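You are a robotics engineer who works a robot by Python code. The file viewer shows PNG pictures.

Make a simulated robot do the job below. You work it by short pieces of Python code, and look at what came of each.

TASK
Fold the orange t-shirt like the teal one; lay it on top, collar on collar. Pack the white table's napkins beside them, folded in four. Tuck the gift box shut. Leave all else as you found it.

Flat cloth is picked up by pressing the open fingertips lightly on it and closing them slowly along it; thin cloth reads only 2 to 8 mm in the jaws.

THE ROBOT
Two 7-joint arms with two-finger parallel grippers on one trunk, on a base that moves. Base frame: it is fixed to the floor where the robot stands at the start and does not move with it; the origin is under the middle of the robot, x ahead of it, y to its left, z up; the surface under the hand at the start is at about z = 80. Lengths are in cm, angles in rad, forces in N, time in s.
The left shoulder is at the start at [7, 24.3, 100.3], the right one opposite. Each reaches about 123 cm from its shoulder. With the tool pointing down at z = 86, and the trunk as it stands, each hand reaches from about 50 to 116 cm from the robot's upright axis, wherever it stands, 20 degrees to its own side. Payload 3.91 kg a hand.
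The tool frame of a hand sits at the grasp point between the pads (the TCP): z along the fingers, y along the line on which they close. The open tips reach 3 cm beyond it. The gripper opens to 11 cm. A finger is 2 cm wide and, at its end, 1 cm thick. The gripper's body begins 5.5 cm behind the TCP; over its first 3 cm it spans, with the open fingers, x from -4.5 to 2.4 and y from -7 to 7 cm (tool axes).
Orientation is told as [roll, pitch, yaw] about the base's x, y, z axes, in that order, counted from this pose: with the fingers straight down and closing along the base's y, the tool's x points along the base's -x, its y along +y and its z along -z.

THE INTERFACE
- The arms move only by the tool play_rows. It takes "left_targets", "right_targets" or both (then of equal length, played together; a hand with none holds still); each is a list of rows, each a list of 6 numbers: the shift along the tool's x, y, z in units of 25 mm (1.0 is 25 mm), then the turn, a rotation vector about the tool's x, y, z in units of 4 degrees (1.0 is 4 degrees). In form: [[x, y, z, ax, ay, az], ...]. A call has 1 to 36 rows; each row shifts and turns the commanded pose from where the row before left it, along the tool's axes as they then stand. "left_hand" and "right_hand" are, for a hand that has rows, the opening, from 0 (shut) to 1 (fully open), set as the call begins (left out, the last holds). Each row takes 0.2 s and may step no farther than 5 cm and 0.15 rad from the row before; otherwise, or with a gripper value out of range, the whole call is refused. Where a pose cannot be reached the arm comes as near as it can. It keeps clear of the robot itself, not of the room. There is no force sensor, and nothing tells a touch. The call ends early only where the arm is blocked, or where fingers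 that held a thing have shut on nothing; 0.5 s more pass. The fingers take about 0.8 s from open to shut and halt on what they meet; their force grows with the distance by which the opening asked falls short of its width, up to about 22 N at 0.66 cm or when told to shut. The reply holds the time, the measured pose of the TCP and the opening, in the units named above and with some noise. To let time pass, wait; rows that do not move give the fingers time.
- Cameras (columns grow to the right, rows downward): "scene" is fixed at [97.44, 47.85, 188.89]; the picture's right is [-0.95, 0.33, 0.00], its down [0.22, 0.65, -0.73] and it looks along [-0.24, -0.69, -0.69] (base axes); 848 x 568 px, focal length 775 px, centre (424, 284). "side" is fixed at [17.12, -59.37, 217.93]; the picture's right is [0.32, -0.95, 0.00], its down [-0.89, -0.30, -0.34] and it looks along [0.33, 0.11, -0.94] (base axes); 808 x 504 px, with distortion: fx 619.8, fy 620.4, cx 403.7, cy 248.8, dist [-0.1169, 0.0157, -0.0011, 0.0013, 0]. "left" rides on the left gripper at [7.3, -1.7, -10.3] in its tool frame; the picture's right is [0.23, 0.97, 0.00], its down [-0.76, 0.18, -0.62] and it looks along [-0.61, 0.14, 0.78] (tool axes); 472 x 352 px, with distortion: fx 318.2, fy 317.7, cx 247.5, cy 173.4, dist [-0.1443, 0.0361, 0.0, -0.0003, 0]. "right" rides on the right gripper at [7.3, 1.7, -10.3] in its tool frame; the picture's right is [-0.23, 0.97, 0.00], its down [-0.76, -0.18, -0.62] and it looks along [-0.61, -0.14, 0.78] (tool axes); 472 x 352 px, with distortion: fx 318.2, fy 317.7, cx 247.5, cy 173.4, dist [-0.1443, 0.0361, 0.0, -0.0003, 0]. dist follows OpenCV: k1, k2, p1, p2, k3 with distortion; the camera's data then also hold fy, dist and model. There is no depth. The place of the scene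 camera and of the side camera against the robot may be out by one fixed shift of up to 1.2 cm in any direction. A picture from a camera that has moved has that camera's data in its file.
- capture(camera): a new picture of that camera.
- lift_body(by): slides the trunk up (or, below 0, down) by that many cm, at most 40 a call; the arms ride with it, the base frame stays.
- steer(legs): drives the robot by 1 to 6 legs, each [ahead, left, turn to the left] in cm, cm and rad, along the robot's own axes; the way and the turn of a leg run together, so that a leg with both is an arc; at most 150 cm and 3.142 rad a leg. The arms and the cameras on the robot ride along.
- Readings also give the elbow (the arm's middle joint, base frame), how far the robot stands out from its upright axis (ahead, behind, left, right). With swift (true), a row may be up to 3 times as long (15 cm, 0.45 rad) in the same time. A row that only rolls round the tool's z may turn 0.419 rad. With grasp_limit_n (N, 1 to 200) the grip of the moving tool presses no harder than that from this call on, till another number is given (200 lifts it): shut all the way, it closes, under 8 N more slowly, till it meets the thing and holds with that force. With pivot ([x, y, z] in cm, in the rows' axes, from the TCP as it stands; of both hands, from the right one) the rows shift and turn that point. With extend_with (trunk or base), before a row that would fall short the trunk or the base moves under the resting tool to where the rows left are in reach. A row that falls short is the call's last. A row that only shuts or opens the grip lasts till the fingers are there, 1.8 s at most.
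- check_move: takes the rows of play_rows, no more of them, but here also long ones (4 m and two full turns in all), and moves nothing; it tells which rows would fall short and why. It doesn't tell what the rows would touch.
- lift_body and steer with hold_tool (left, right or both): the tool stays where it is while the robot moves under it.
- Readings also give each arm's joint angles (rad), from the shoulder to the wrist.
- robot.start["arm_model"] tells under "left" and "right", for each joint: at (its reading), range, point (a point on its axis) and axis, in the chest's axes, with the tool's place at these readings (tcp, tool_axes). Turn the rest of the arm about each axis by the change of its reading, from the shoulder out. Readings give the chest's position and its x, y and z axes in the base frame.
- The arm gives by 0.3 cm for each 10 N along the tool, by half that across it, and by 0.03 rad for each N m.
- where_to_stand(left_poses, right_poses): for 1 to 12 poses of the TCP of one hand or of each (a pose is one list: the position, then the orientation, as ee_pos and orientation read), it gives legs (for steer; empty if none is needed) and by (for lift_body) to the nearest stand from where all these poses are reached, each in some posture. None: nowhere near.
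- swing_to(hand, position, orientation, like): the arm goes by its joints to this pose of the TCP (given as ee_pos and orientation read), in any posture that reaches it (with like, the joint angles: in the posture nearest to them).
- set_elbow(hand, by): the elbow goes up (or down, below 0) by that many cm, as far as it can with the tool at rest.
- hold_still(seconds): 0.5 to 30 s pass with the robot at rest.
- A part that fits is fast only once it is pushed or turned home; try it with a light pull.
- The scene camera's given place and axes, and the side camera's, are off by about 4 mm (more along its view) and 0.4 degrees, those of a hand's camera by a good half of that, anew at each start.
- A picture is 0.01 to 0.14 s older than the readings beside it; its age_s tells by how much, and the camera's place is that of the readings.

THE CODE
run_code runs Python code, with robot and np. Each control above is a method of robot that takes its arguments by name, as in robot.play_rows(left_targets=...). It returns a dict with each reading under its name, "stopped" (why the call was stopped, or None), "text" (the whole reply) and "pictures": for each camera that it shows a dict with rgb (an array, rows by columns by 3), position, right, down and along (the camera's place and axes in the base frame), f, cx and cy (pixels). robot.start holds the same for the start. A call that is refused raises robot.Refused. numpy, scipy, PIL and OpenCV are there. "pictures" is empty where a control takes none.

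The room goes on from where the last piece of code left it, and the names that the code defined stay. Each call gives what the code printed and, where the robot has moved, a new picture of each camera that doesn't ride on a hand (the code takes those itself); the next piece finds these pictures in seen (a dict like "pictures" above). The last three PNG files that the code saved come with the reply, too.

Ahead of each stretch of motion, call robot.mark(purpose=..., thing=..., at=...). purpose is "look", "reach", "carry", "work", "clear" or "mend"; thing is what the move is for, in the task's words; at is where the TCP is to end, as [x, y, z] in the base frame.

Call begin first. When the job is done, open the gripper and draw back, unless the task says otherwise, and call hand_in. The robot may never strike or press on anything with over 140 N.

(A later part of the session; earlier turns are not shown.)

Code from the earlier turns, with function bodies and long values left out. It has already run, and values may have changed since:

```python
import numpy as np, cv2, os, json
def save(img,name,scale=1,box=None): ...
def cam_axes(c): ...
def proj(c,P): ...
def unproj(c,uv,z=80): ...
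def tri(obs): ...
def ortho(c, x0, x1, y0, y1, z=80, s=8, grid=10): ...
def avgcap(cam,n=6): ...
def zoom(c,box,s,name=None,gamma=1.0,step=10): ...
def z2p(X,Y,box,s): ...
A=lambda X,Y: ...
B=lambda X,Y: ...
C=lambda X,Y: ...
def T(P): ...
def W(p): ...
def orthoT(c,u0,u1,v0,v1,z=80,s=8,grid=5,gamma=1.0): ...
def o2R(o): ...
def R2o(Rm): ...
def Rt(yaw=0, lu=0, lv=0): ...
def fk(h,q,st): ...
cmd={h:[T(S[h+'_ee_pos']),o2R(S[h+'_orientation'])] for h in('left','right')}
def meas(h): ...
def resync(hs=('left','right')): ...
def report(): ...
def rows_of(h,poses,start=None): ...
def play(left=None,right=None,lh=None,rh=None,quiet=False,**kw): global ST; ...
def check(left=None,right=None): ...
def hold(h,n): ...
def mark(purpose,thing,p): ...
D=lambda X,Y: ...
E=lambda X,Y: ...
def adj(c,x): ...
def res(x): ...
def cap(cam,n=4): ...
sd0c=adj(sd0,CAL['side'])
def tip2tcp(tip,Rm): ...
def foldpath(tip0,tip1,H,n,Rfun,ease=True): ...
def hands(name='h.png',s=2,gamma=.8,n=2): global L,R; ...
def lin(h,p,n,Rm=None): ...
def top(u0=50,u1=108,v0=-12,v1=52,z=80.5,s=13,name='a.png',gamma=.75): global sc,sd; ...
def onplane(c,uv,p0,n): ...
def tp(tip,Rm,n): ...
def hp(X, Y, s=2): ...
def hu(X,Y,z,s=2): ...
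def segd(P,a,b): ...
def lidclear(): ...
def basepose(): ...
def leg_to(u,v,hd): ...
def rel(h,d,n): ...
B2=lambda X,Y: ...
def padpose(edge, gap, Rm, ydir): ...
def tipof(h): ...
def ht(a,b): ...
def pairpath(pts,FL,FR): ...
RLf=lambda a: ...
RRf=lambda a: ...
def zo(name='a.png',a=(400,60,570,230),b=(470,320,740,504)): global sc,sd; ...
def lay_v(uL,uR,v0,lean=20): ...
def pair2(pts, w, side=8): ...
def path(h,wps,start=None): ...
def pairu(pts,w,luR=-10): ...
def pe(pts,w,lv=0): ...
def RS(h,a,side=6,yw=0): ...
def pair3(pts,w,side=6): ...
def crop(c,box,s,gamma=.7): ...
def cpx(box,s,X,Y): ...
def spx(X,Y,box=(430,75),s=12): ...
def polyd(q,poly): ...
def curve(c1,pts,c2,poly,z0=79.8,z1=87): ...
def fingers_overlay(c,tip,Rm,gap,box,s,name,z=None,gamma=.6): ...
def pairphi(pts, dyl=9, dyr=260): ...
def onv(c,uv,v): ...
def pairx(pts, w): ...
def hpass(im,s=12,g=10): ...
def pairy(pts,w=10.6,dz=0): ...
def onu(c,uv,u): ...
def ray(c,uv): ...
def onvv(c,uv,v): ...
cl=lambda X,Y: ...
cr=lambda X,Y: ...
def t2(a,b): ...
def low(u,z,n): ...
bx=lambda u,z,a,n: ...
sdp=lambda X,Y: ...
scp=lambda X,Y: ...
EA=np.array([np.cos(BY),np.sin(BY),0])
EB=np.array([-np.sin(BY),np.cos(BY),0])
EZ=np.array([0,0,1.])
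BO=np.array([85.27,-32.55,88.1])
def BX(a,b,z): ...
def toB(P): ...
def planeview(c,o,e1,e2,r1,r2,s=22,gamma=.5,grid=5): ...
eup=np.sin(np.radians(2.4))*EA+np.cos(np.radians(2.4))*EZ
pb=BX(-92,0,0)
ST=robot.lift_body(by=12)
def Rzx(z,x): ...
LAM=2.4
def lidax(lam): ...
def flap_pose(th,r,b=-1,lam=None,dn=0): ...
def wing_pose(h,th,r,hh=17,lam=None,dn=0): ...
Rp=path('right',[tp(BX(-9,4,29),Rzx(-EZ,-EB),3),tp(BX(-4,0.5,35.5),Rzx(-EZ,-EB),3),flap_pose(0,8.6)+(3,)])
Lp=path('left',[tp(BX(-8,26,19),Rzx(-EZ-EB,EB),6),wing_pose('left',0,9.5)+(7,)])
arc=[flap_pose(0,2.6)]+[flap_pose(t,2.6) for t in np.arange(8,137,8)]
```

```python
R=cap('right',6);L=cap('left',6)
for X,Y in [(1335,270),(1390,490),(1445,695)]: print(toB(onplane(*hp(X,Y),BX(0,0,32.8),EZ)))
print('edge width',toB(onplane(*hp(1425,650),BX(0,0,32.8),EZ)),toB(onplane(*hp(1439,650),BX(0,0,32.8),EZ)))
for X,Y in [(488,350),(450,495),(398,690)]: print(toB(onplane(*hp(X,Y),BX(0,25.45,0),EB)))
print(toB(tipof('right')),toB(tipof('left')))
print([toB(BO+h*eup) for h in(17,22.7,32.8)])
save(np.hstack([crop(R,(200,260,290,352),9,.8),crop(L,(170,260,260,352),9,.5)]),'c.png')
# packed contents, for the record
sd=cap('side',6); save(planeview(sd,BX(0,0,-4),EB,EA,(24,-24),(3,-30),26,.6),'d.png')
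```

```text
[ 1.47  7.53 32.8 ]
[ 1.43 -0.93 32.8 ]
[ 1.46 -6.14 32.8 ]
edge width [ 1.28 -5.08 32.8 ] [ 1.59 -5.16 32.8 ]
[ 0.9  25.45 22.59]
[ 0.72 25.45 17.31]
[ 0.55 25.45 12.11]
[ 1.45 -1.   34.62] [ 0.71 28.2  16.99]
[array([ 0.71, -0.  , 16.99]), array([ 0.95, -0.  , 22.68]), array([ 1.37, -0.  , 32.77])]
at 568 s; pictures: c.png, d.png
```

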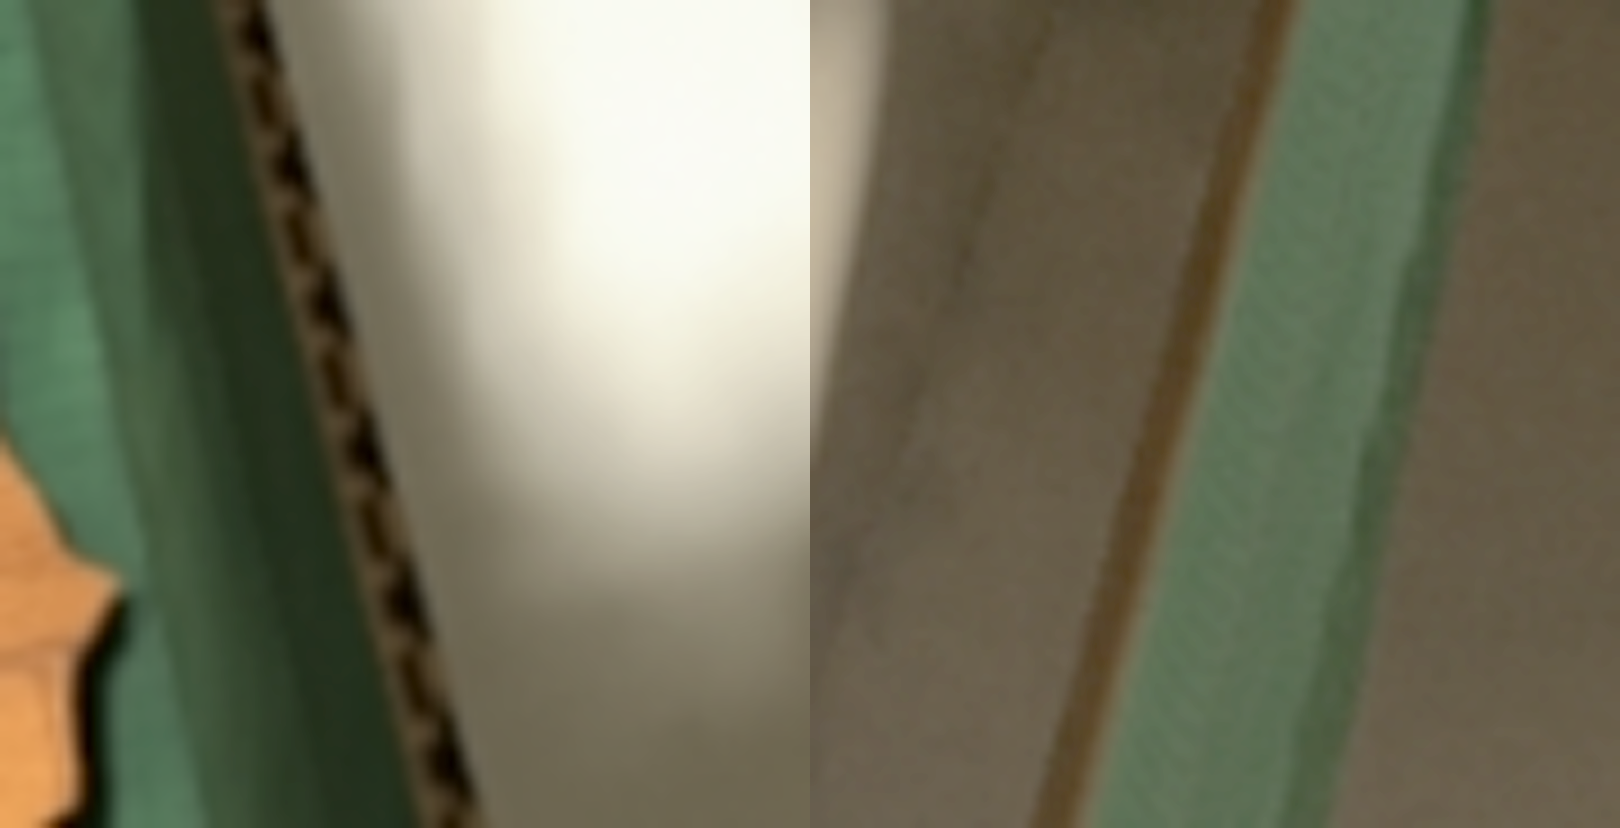

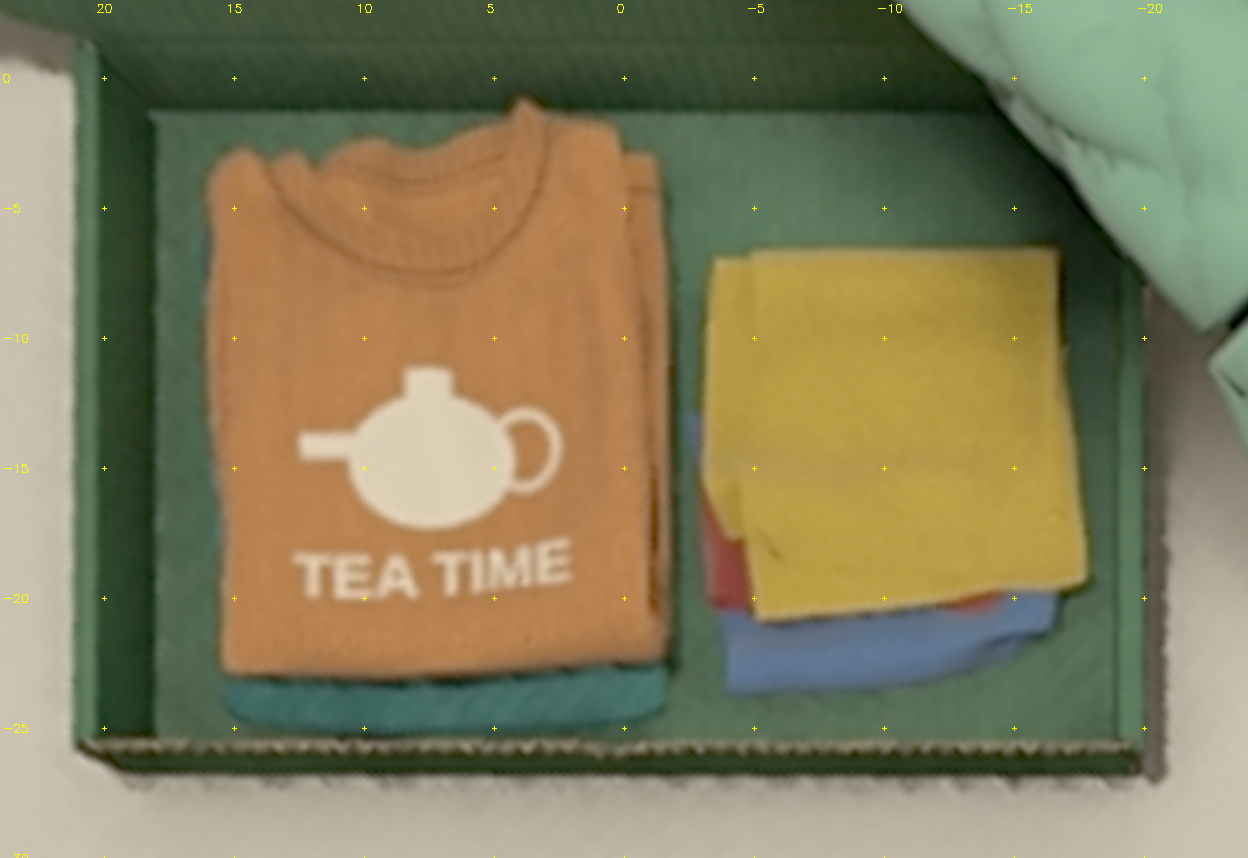

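```python
mark('work','gift box',flap_pose(118,2.6)[0])
play(right=path('right',[flap_pose(0,2.6)+(4,)]),quiet=True)
play(right=hold('right',3),rh=0.55)
arc=[flap_pose(t,2.6) for t in list(np.linspace(0,1,19)[1:]*118)]
c=check(None,arc);print(c)
if 'every row' in c:
    play(right=arc[:6])
    sc=cap('scene',1); print(toB(tipof('right')))
    if not ST['stopped']: play(right=arc[6:])
    hands('h.png',2,.7,2)
```

```text
left p [ 88.2   -1.51 105.17] err [-0.01 -0.03  0.08] rot err [ 0.12 -0.02 -0.16] gap 3.53 elb [ 41.24  33.25 101.5 ] q [ 1.23  0.88 -1.1   1.26  2.83 -1.25 -1.41]
right p [ 86.45 -33.6  119.7 ] err [-0.07  0.04 -0.02] rot err [-0.3  -0.2  -0.02] gap 0.46 elb [ 46.74 -64.9  133.7 ] q [ 2.    0.24 -1.79  1.09  2.   -1.68 -0.75]
t 570.5 stopped None chest [ -4.95 -26.56 112.36]
every row is in reach
left p [ 88.19  -1.5  105.15] err [-0.02 -0.02  0.06] rot err [ 0.11 -0.02 -0.22] gap 3.53 elb [ 41.28  33.16 101.5 ] q [ 1.22  0.88 -1.1   1.26  2.83 -1.25 -1.41]
right p [ 82.75 -33.33 118.86] err [-0.18  0.05  0.26] rot err [-0.08  0.44 -0.02] gap 0.79 elb [ 41.12 -73.42 138.2 ] q [ 2.12  0.41 -1.9   1.62  1.46 -1.2  -0.34]
t 572.7 stopped None chest [ -5.14 -26.59 112.47]
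[-0.47 -1.   28.11]
STOPPED t: 576.2
left_ee_pos: [79.91, -37.21, 105.24]
left_orientation: [-1.518, -1.529, -0.546]
left_finger_gap: 3.53
left_joint angles: [1.223, 0.878, -1.1, 1.262, 2.826, -1.25, -1.414]
left_elbow: [51.2, 13.6, 101.5]
right_ee_pos: [60.57, -63.35, 111.87]
right_orientation: [-2.005, 0.0, 1.08]
right_finger_gap: 0.63
right_joint angles: [1.943, 0.374, -2.182, 1.88, -0.278, -1.602, 0.583]
right_elbow: [12.5, -84.8, 129.3]
right joints allow a turn about the tool's z of: [4.014, -3.84]
trunk travel left (down, up): [-57.1, 36.9]
robot x, y, heading: [-16.48, -22.25, -0.498]
stands out: [98.0, 27.0, 73.0, 50.0]
chest position: [-15.47, -22.22, 112.5]
chest axes: [[0.8771, -0.4803, -0.0102], [0.4803, 0.8771, -0.0027], [0.0103, -0.0025, 0.9999]]
stopped in row 12 (right hand): the held thing left the tool; the commanded pose is now the measured one
left p [ 88.14  -1.49 105.24] err [-0.07 -0.01  0.15] rot err [ 0.13 -0.02 -0.16] gap 3.53 elb [ 41.24  33.25 101.5 ] q [ 1.22  0.88 -1.1   1.26  2.83 -1.25 -1.41]
right p [ 81.1  -33.24 111.87] err [-0.15  0.03  0.16] rot err [ 0.05  0.72 -0.02] gap 0.63 elb [ 45.91 -72.38 129.3 ] q [ 1.94  0.37 -2.18  1.88 -0.28 -1.6   0.58]
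t 576.2 stopped stopped in row 12 (right hand): the held thing left the tool; the commanded pose is now the measured one chest [ -5.09 -26.59 112.5 ]
at 576 s; pictures: scene, side, h.png
```

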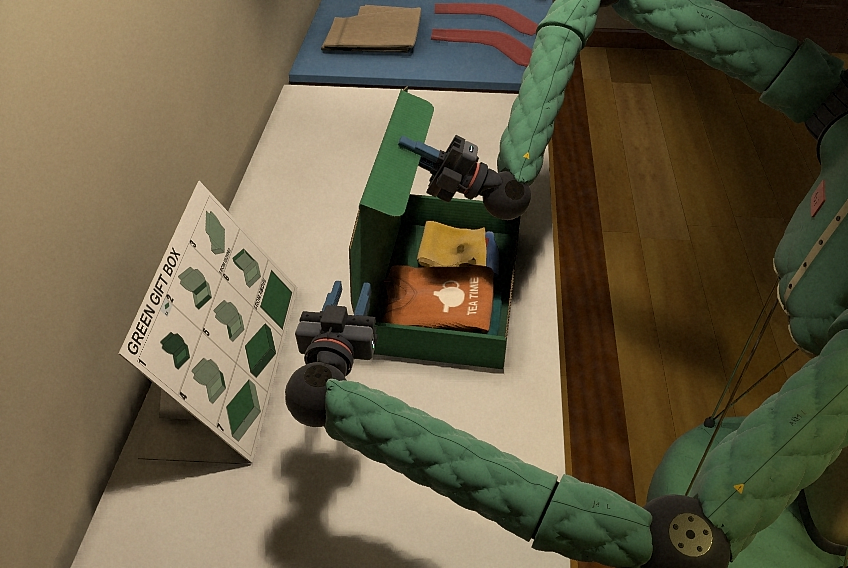

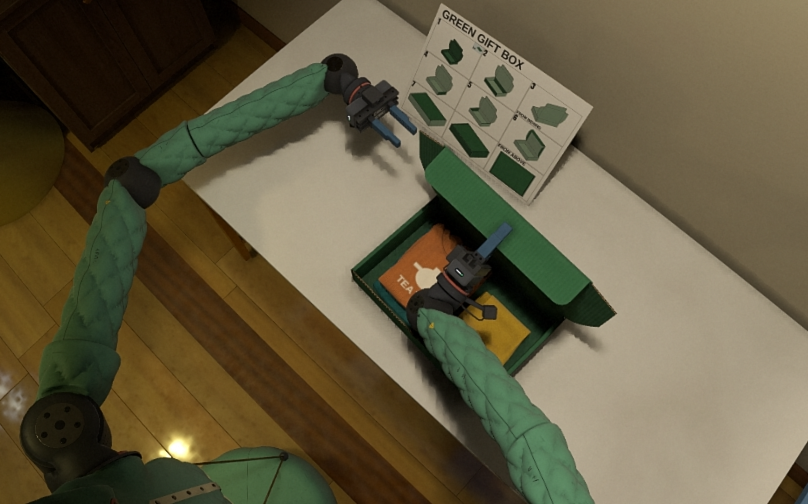

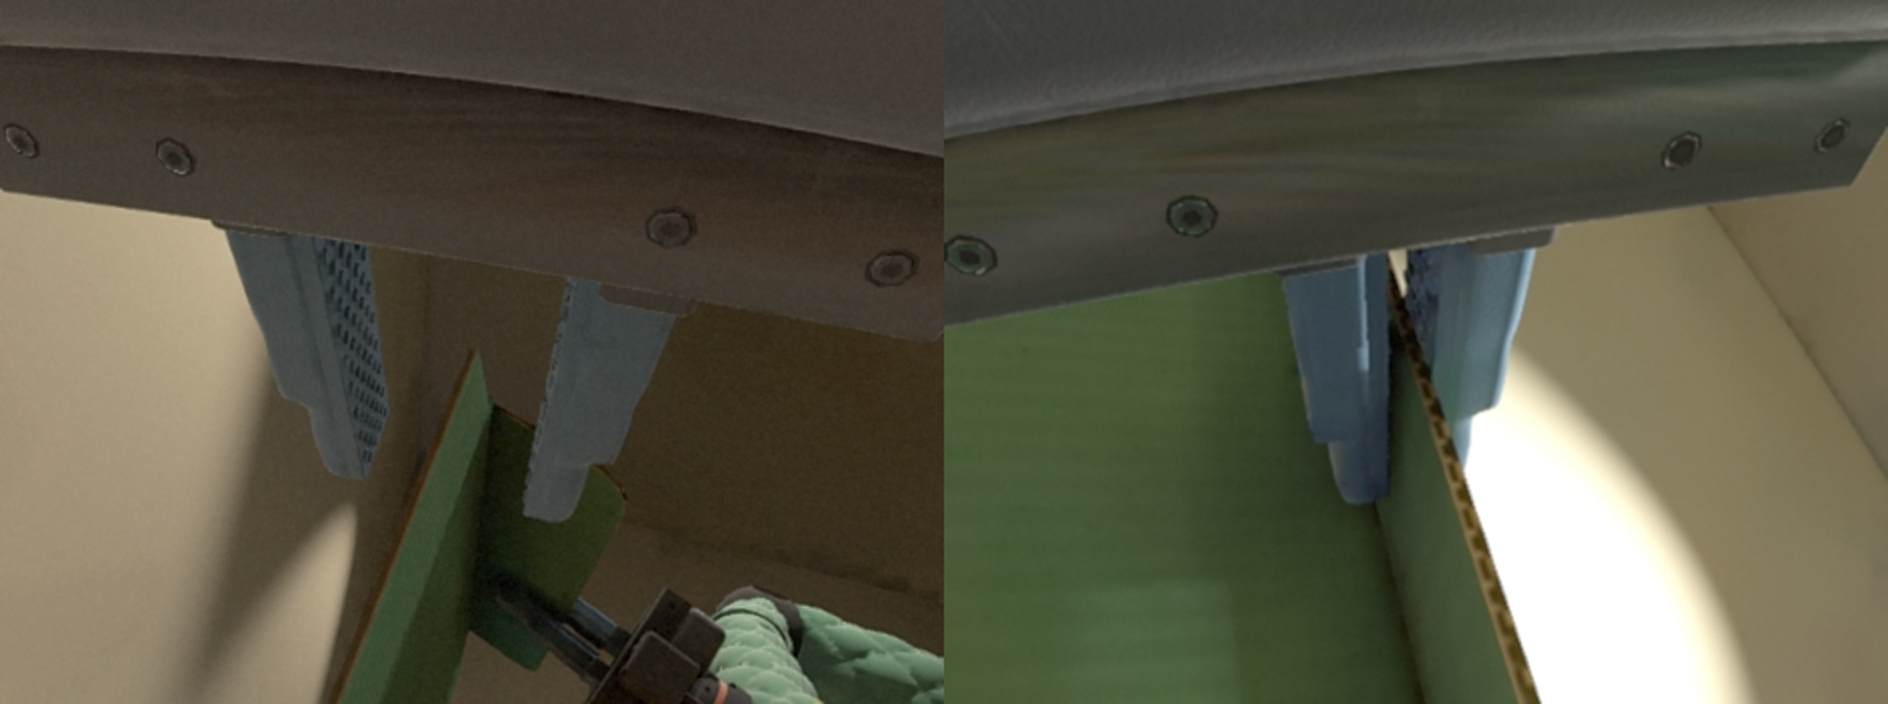

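```python
resync()
sc=cap('scene',6); sd=cap('side',8)
zoom(sd,(340,115,630,420),4,'c.png',.55)
zoom(sc,(335,75,535,385),3.5,'d.png',.55) if False else zoom(sc,(335,75,535,385),4,'d.png',.55)
for nm,c in(('start',sd0c),):
    save(np.hstack([orthoT(sd0c,50,100,-62,-2,z=88.1,s=14,gamma=.55),orthoT(sd,50,100,-62,-2,z=88.1,s=14,gamma=.55)]),'e.png')
```

```text
at 576 s; pictures: c.png, d.png, e.png
```

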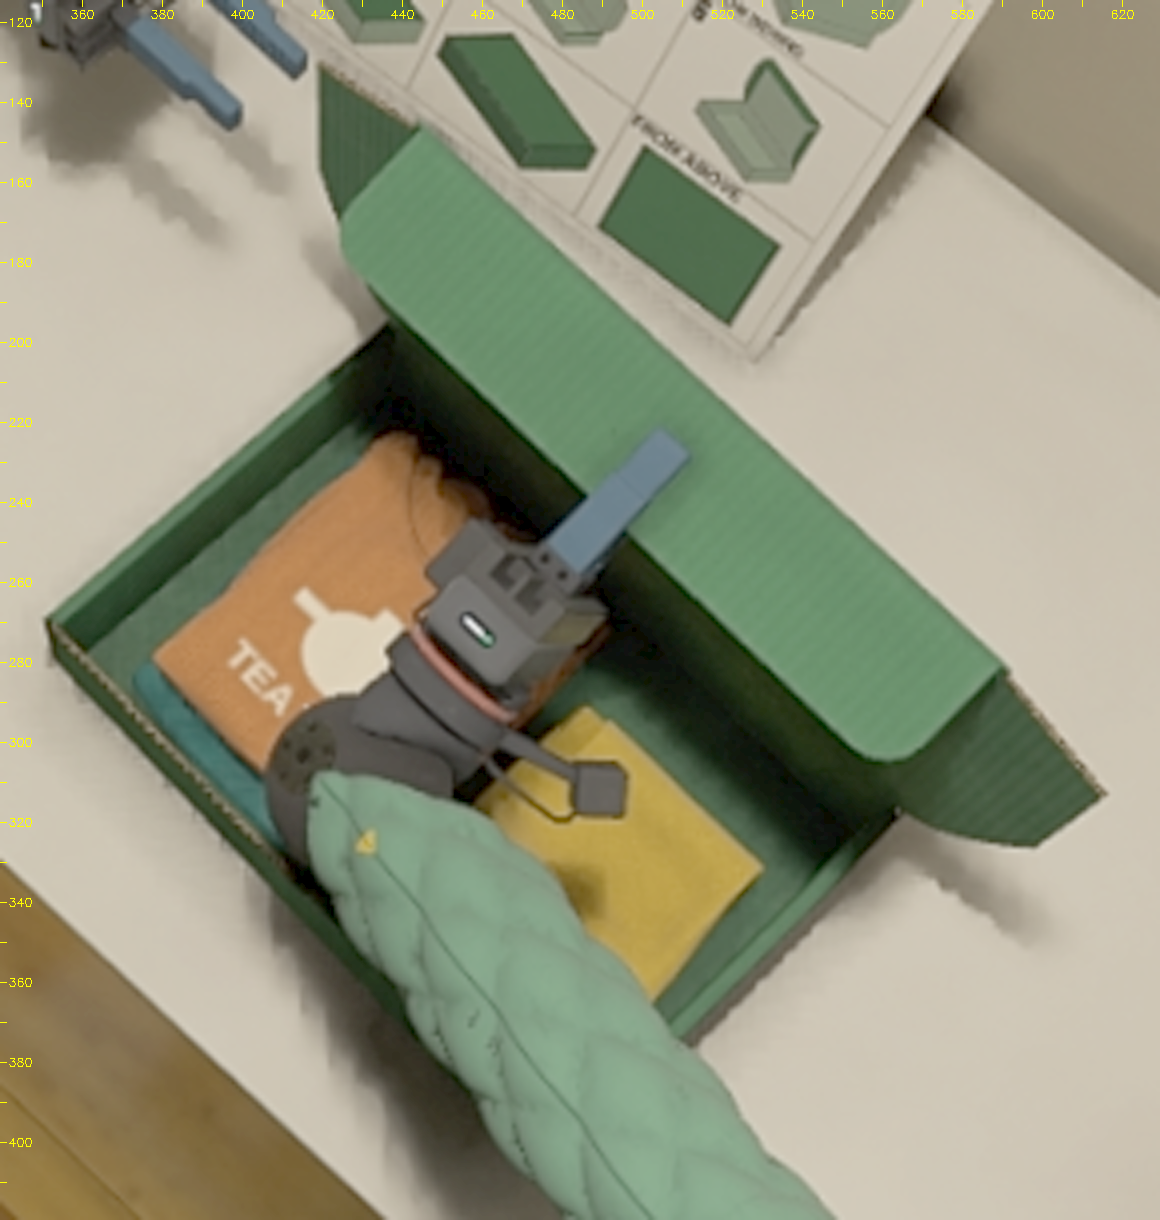

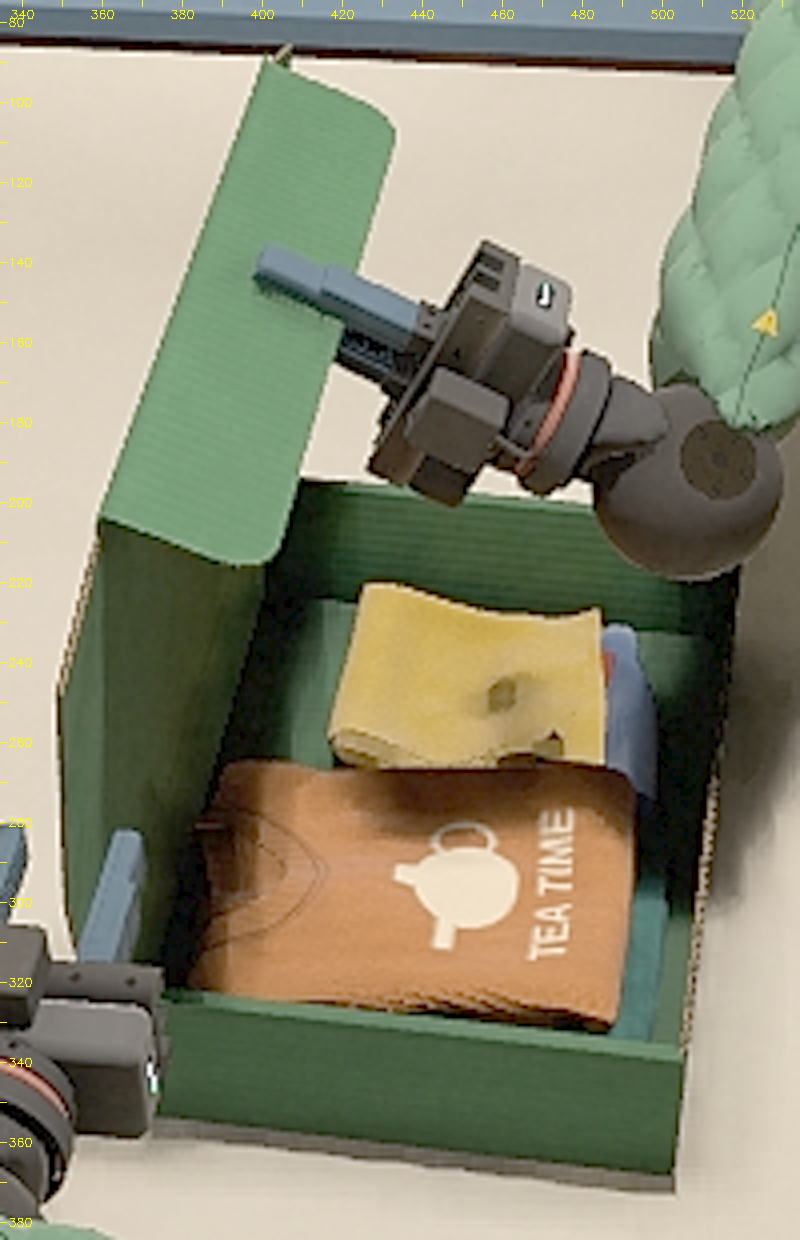

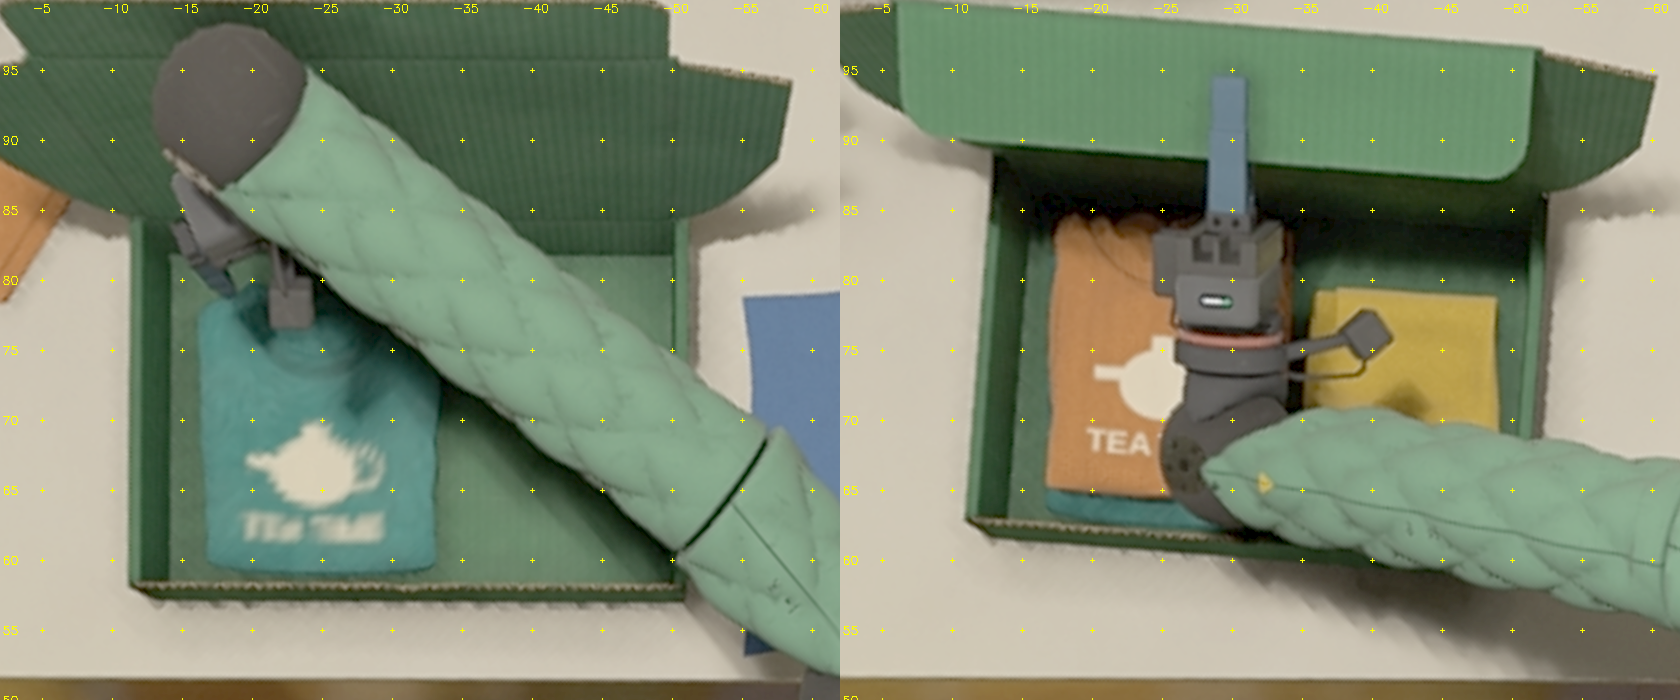

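```python
sdp=lambda X,Y:(sd,(340+X/4-.5,115+Y/4-.5)); scp=lambda X,Y:(sc,(335+X/4-.5,75+Y/4-.5))
for k,a,b in [('hingeL',(422,125),(103,520)),('hingeR',(1003,668),(268,58)),('wingL',(320,66),(60,690)),('wingR',(1107,795),(291,46)),('FL',(48,622),(683,1050))]:
    P,r=t2(sdp(*a),scp(*b)); print(k,toB(P),r)
print('BR',toB(onplane(*sdp(901,812),BO,EZ)))
for X,Y in[(1400,290),(1460,480),(1530,700)]:
    print([toB(onplane(*hp(X,Y),BX(0,b,0),EB)) for b in (-8,-4,0,4)][0])
print(toB(tipof('right')),np.degrees(np.arctan2(meas('right')[1][:,2]@EA,-meas('right')[1][2,2])))
```

```text
hingeL [ 1.27 18.38 25.85] [0.13 0.13]
hingeR [  1.09 -18.4   25.96] [0. 0.]
wingL [ 1.49 25.32 22.71] [0.03 0.03]
wingR [  1.35 -25.59  22.71] [0.09 0.09]
FL [-23.85  19.62   0.36] [0.09 0.09]
BR [  2.27 -19.84   0.  ]
[-12.33  -8.    18.17]
[-12.    -8.    18.43]
[-9.66 -8.   20.26]
[-1.39 -0.98 25.03] 114.87803933133328
at 576 s; pictures: none, as the robot has not moved
```

```python
play(right=hold('right',4),rh=4.5)
hands('h.png',2,.7,3)
sc=cap('scene',6); sd=cap('side',6)
zoom(sc,(335,75,535,385),4,'d.png',.55)
```

```text
left p [ 88.14  -1.51 105.18] err [-0.   -0.02 -0.06] rot err [-0.    0.   -0.06] gap 3.53 elb [ 41.24  33.25 101.5 ] q [ 1.22  0.88 -1.1   1.26  2.83 -1.25 -1.41]
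right p [ 81.13 -33.23 111.87] err [0.03 0.   0.  ] rot err [-0.11  0.01  0.11] gap 4.59 elb [ 45.91 -72.38 129.3 ] q [ 1.94  0.37 -2.18  1.88 -0.28 -1.6   0.58]
t 577.4 stopped None chest [ -5.07 -26.59 112.5 ]
at 577 s; pictures: scene, side, h.png, d.png
```

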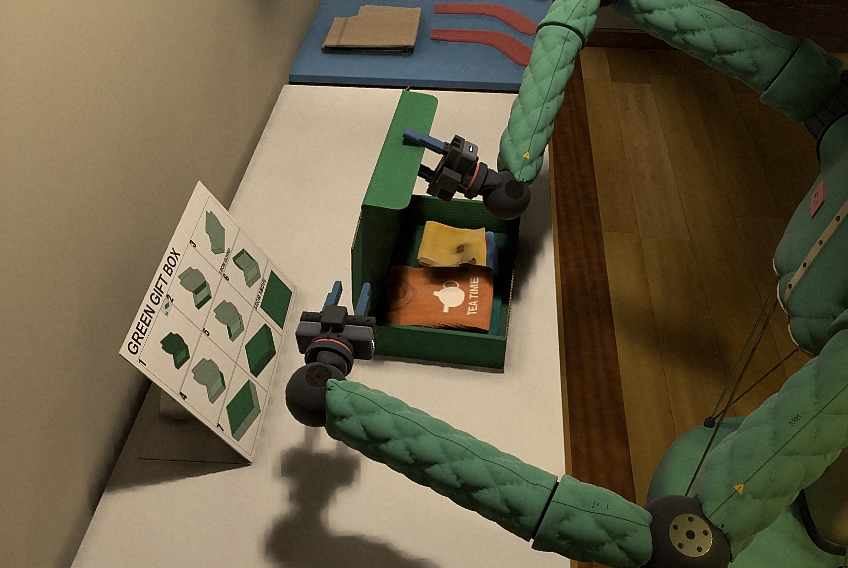

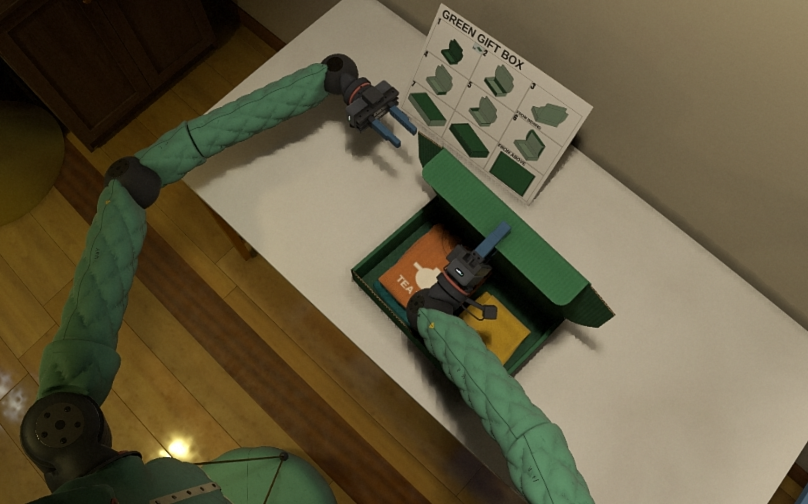

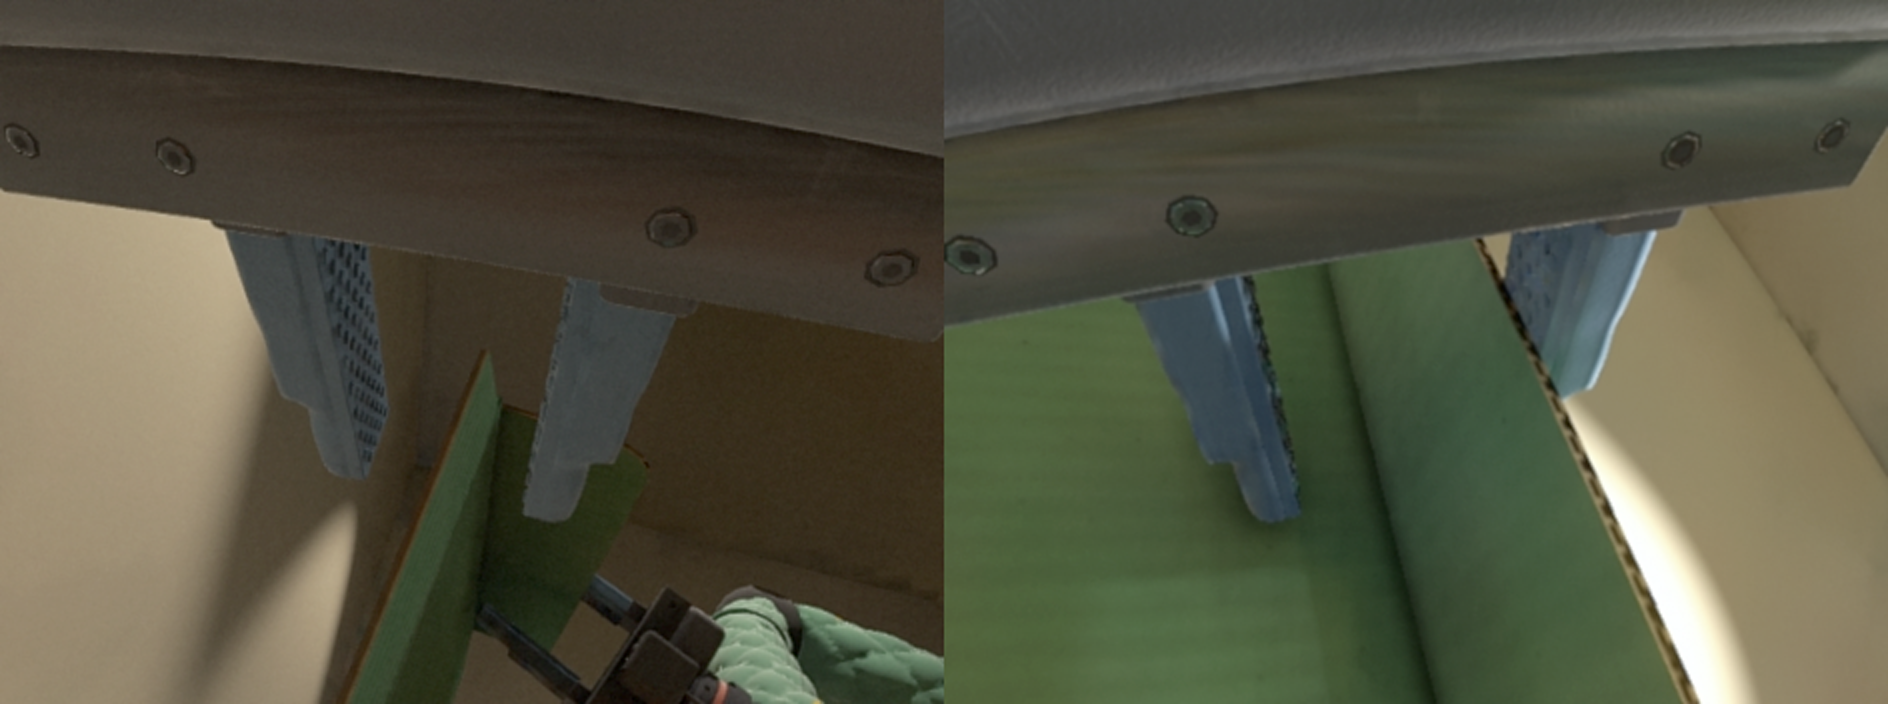

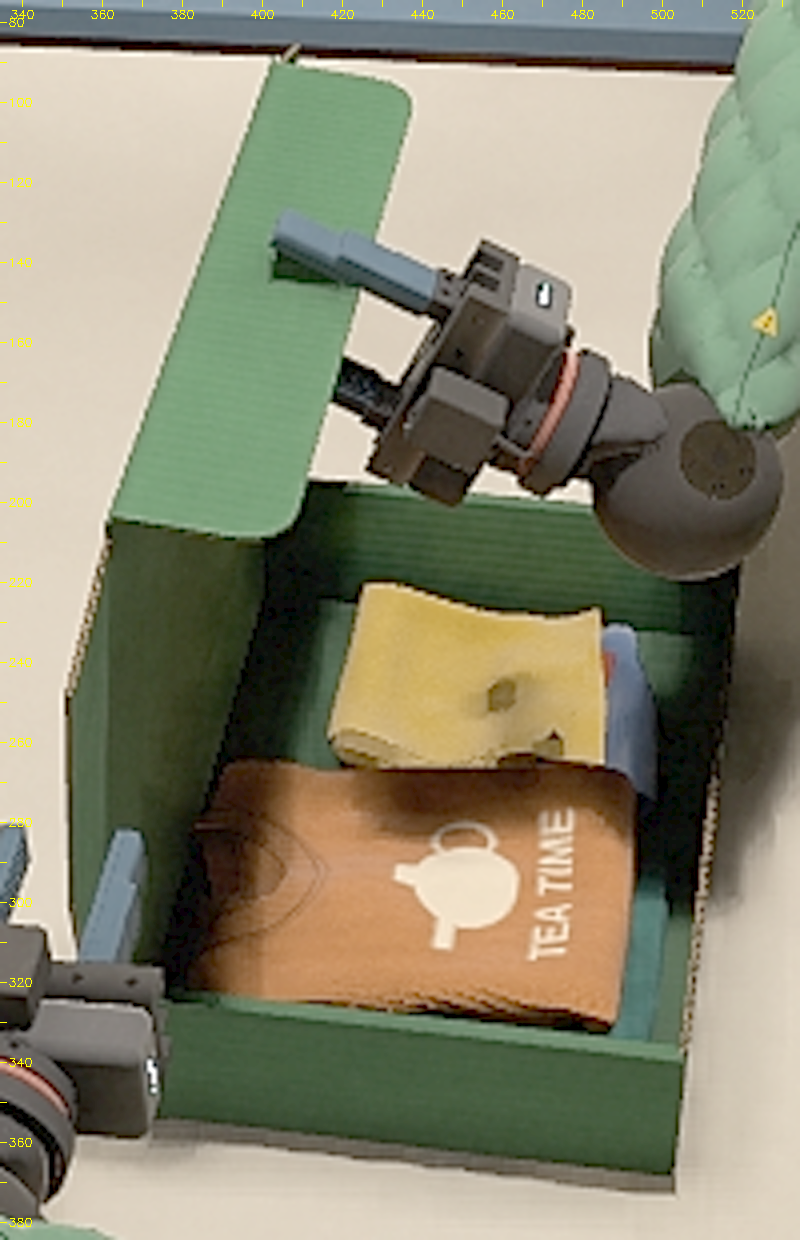

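```python
BO=BO+2.35*EA-0.15*EB; LAM=-2.9
def flap_pose(th,r,b=-0.85,lam=None,dn=0,hh=25.85):
    lam=LAM if lam is None else lam
    up,nr=lidax(lam); d,dnr=lidax(lam-th); H=BO+hh*up+b*EB
    Rm=Rzx(-d,-EB); return tip2tcp(H+r*d+dn*dnr,Rm),Rm
print(meas('right')[0],flap_pose(112,2.75,dn=.33)[0])
arc=[flap_pose(t,r,dn=.33) for t,r in [(112,3.0),(112,3.1),(112,3.1),(112,3.1),(117,3.1),(123,3.1),(129,3.1),(135,3.1),(140,3.1),(143,3.1),(143,3.1)]]
c=check(None,arc);print(c)
```

```text
[ 81.13 -33.23 111.87] [ 80.9  -33.24 111.8 ]
every row is in reach
at 577 s; pictures: scene, side
```

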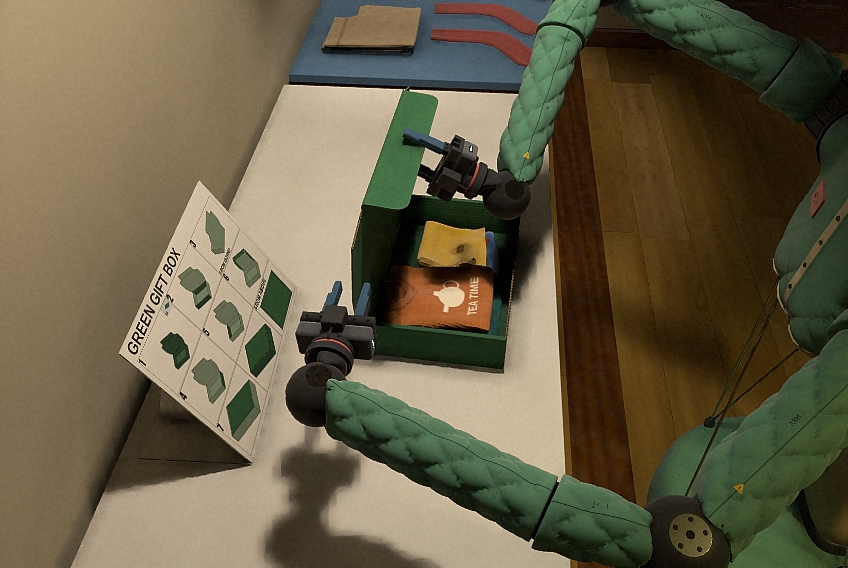

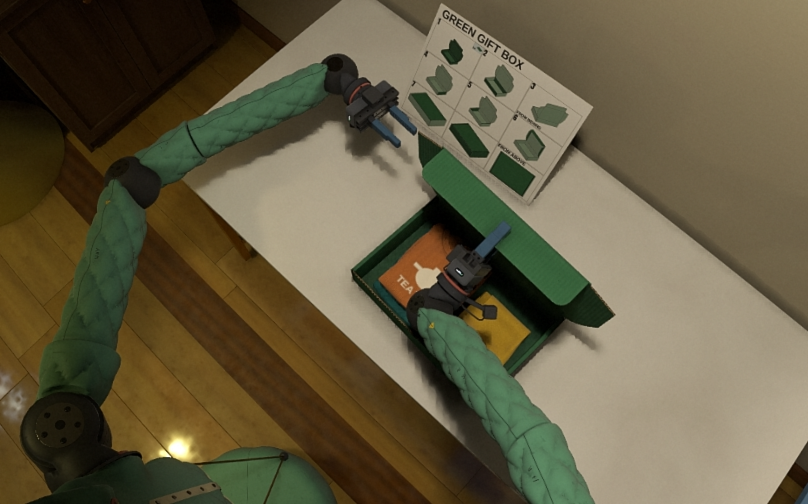

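```python
mark('work','gift box',flap_pose(143,3.1)[0])
play(right=arc,rh=0.55)
sc=cap('scene',2); zoom(sc,(335,75,535,385),3,'c.png',.55)
resync() if ST['stopped'] else None
back=[flap_pose(t,3.1,dn=.2) for t in (137,130,123,116)]
play(right=back,quiet=True)
resync() if ST['stopped'] else None
play(right=[flap_pose(t,r,dn=0) for t,r in ((110,3.1),(104,3.2),(99,3.3),(96,3.4),(96,3.4))],rh=4.5)
resync() if ST['stopped'] else None
hands('h.png',2,.7,3)
sc=cap('scene',6); sd=cap('side',6)
zoom(sc,(335,75,535,385),4,'d.png',.55)
```

```text
STOPPED t: 580.3
left_ee_pos: [79.86, -37.22, 105.25]
left_orientation: [-1.518, -1.529, -0.546]
left_finger_gap: 3.53
left_joint angles: [1.223, 0.88, -1.1, 1.267, 2.826, -1.248, -1.412]
left_elbow: [51.2, 13.7, 101.5]
right_ee_pos: [61.78, -63.98, 109.09]
right_orientation: [-2.539, 0.002, 1.08]
right_finger_gap: 0.76
right_joint angles: [1.642, 0.382, -2.018, 1.635, -0.967, -1.737, 0.52]
right_elbow: [14.7, -86.2, 114.7]
right joints allow a turn about the tool's z of: [2.618, -3.84]
trunk travel left (down, up): [-57.1, 36.9]
robot x, y, heading: [-16.48, -22.25, -0.498]
stands out: [98.0, 27.0, 73.0, 50.0]
chest position: [-15.41, -22.26, 112.51]
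chest axes: [[0.877, -0.4803, -0.0109], [0.4803, 0.8771, -0.0027], [0.0109, -0.0028, 0.9999]]
stopped in row 11 (right hand): the held thing left the tool; the commanded pose is now the measured one
left p [ 88.09  -1.52 105.25] err [-0.04 -0.03  0.01] rot err [0. 0. 0.] gap 3.53 elb [ 41.2   33.34 101.5 ] q [ 1.22  0.88 -1.1   1.27  2.83 -1.25 -1.41]
right p [ 82.46 -33.32 109.09] err [-0.09  0.04  0.04] rot err [-0.08  0.43 -0.02] gap 0.76 elb [ 48.49 -72.77 114.7 ] q [ 1.64  0.38 -2.02  1.64 -0.97 -1.74  0.52]
t 580.3 stopped stopped in row 11 (right hand): the held thing left the tool; the commanded pose is now the measured one chest [ -5.02 -26.6  112.51]
STOPPED t: 582.0
left_ee_pos: [79.85, -37.22, 105.18]
left_orientation: [-1.522, -1.529, -0.543]
left_finger_gap: 3.53
left_joint angles: [1.222, 0.88, -1.1, 1.265, 2.826, -1.248, -1.412]
left_elbow: [51.2, 13.7, 101.5]
right_ee_pos: [61.23, -63.73, 109.71]
right_orientation: [-2.37, 0.0, 1.079]
right_finger_gap: 0.63
right_joint angles: [1.651, 0.422, -1.972, 1.731, -0.829, -1.655, 0.463]
right_elbow: [13.2, -87.6, 115.2]
right joints allow a turn about the tool's z of: [2.793, -3.84]
trunk travel left (down, up): [-57.1, 36.9]
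robot x, y, heading: [-16.48, -22.25, -0.498]
stands out: [98.0, 27.0, 73.0, 52.0]
chest position: [-15.42, -22.26, 112.5]
chest axes: [[0.8771, -0.4803, -0.0108], [0.4803, 0.8771, -0.0026], [0.0108, -0.0029, 0.9999]]
stopped in row 2 (right hand): the held thing left the tool; the commanded pose is now the measured one
Traceback (most recent call last):
  File "code194", line 8, in <module>
    play(right=[flap_pose(t,r,dn=0) for t,r in ((110,3.1),(104,3.2),(99,3.3),(96,3.4),(96,3.4))],rh=4.5)
    ~~~~^^^^^^^^^^^^^^^^^^^^^^^^^^^^^^^^^^^^^^^^^^^^^^^^^^^^^^^^^^^^^^^^^^^^^^^^^^^^^^^^^^^^^^^^^^^^^^^^
  File "code6", line 60, in play
    assert np.radians(np.linalg.norm(rr[:,3:],axis=1).max()*4)<=.1499,(h,'turn',np.radians(np.linalg.norm(rr[:,3:],axis=1)*4))
           ^^^^^^^^^^^^^^^^^^^^^^^^^^^^^^^^^^^^^^^^^^^^^^^^^^^^^^^^^^
AssertionError: ('right', 'turn', array([0.4 , 0.1 , 0.09, 0.05, 0.  ]))
at 582 s; pictures: scene, side, c.png
```

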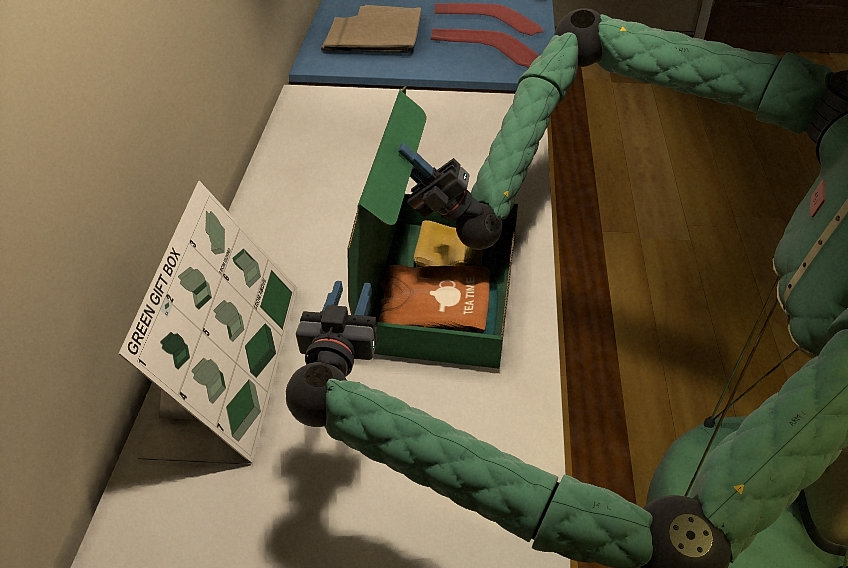

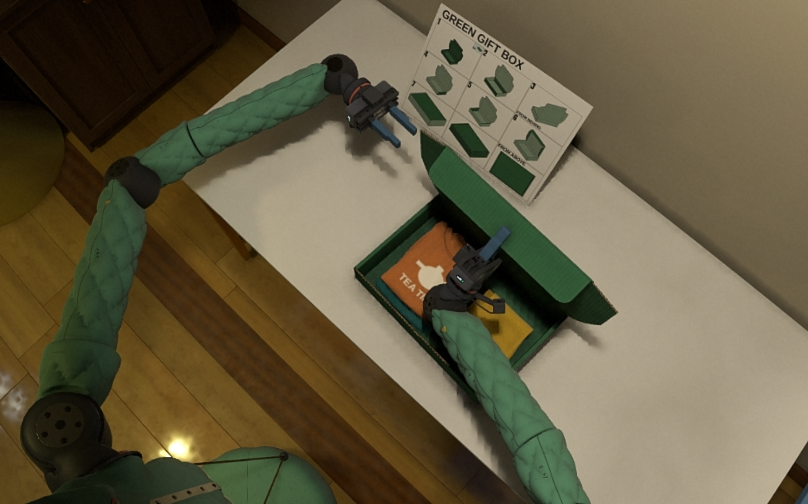

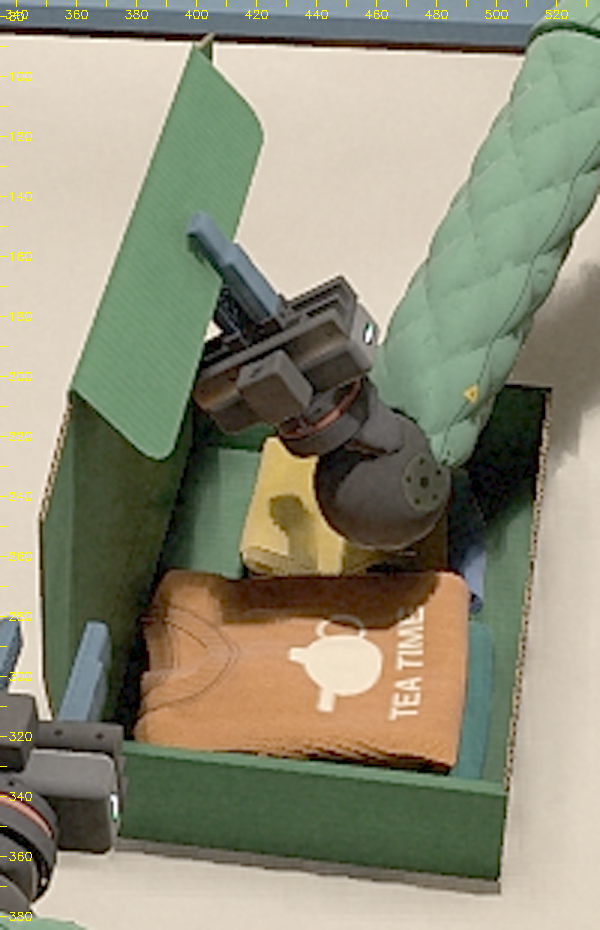

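```python
resync()
play(right=[flap_pose(t,3.1,dn=.1) for t in (127,120,113)],rh=2.2,quiet=True)
if ST['stopped']: resync()
else:
    play(right=[flap_pose(t,r,dn=0) for t,r in ((106,3.2),(100,3.3),(96,3.4),(96,3.4))],rh=4.5)
    if ST['stopped']: resync()
hands('h.png',2,.7,3)
sc=cap('scene',6); sd=cap('side',6)
zoom(sc,(335,75,535,385),4,'d.png',.55)
```

```text
left p [ 88.07  -1.54 105.16] err [-0.01 -0.02 -0.02] rot err [ 0.01 -0.    0.06] gap 3.53 elb [ 41.2   33.34 101.4 ] q [ 1.22  0.88 -1.1   1.26  2.83 -1.25 -1.41]
right p [ 79.93 -33.2  112.95] err [ 0.   -0.03  0.02] rot err [ 0.09 -0.4  -0.02] gap 4.46 elb [ 44.95 -78.83 120.  ] q [ 1.74  0.51 -1.8   1.96 -0.12 -1.45  0.23]
t 584.7 stopped None chest [ -5.05 -26.64 112.42]
at 585 s; pictures: scene, side, h.png, d.png
```

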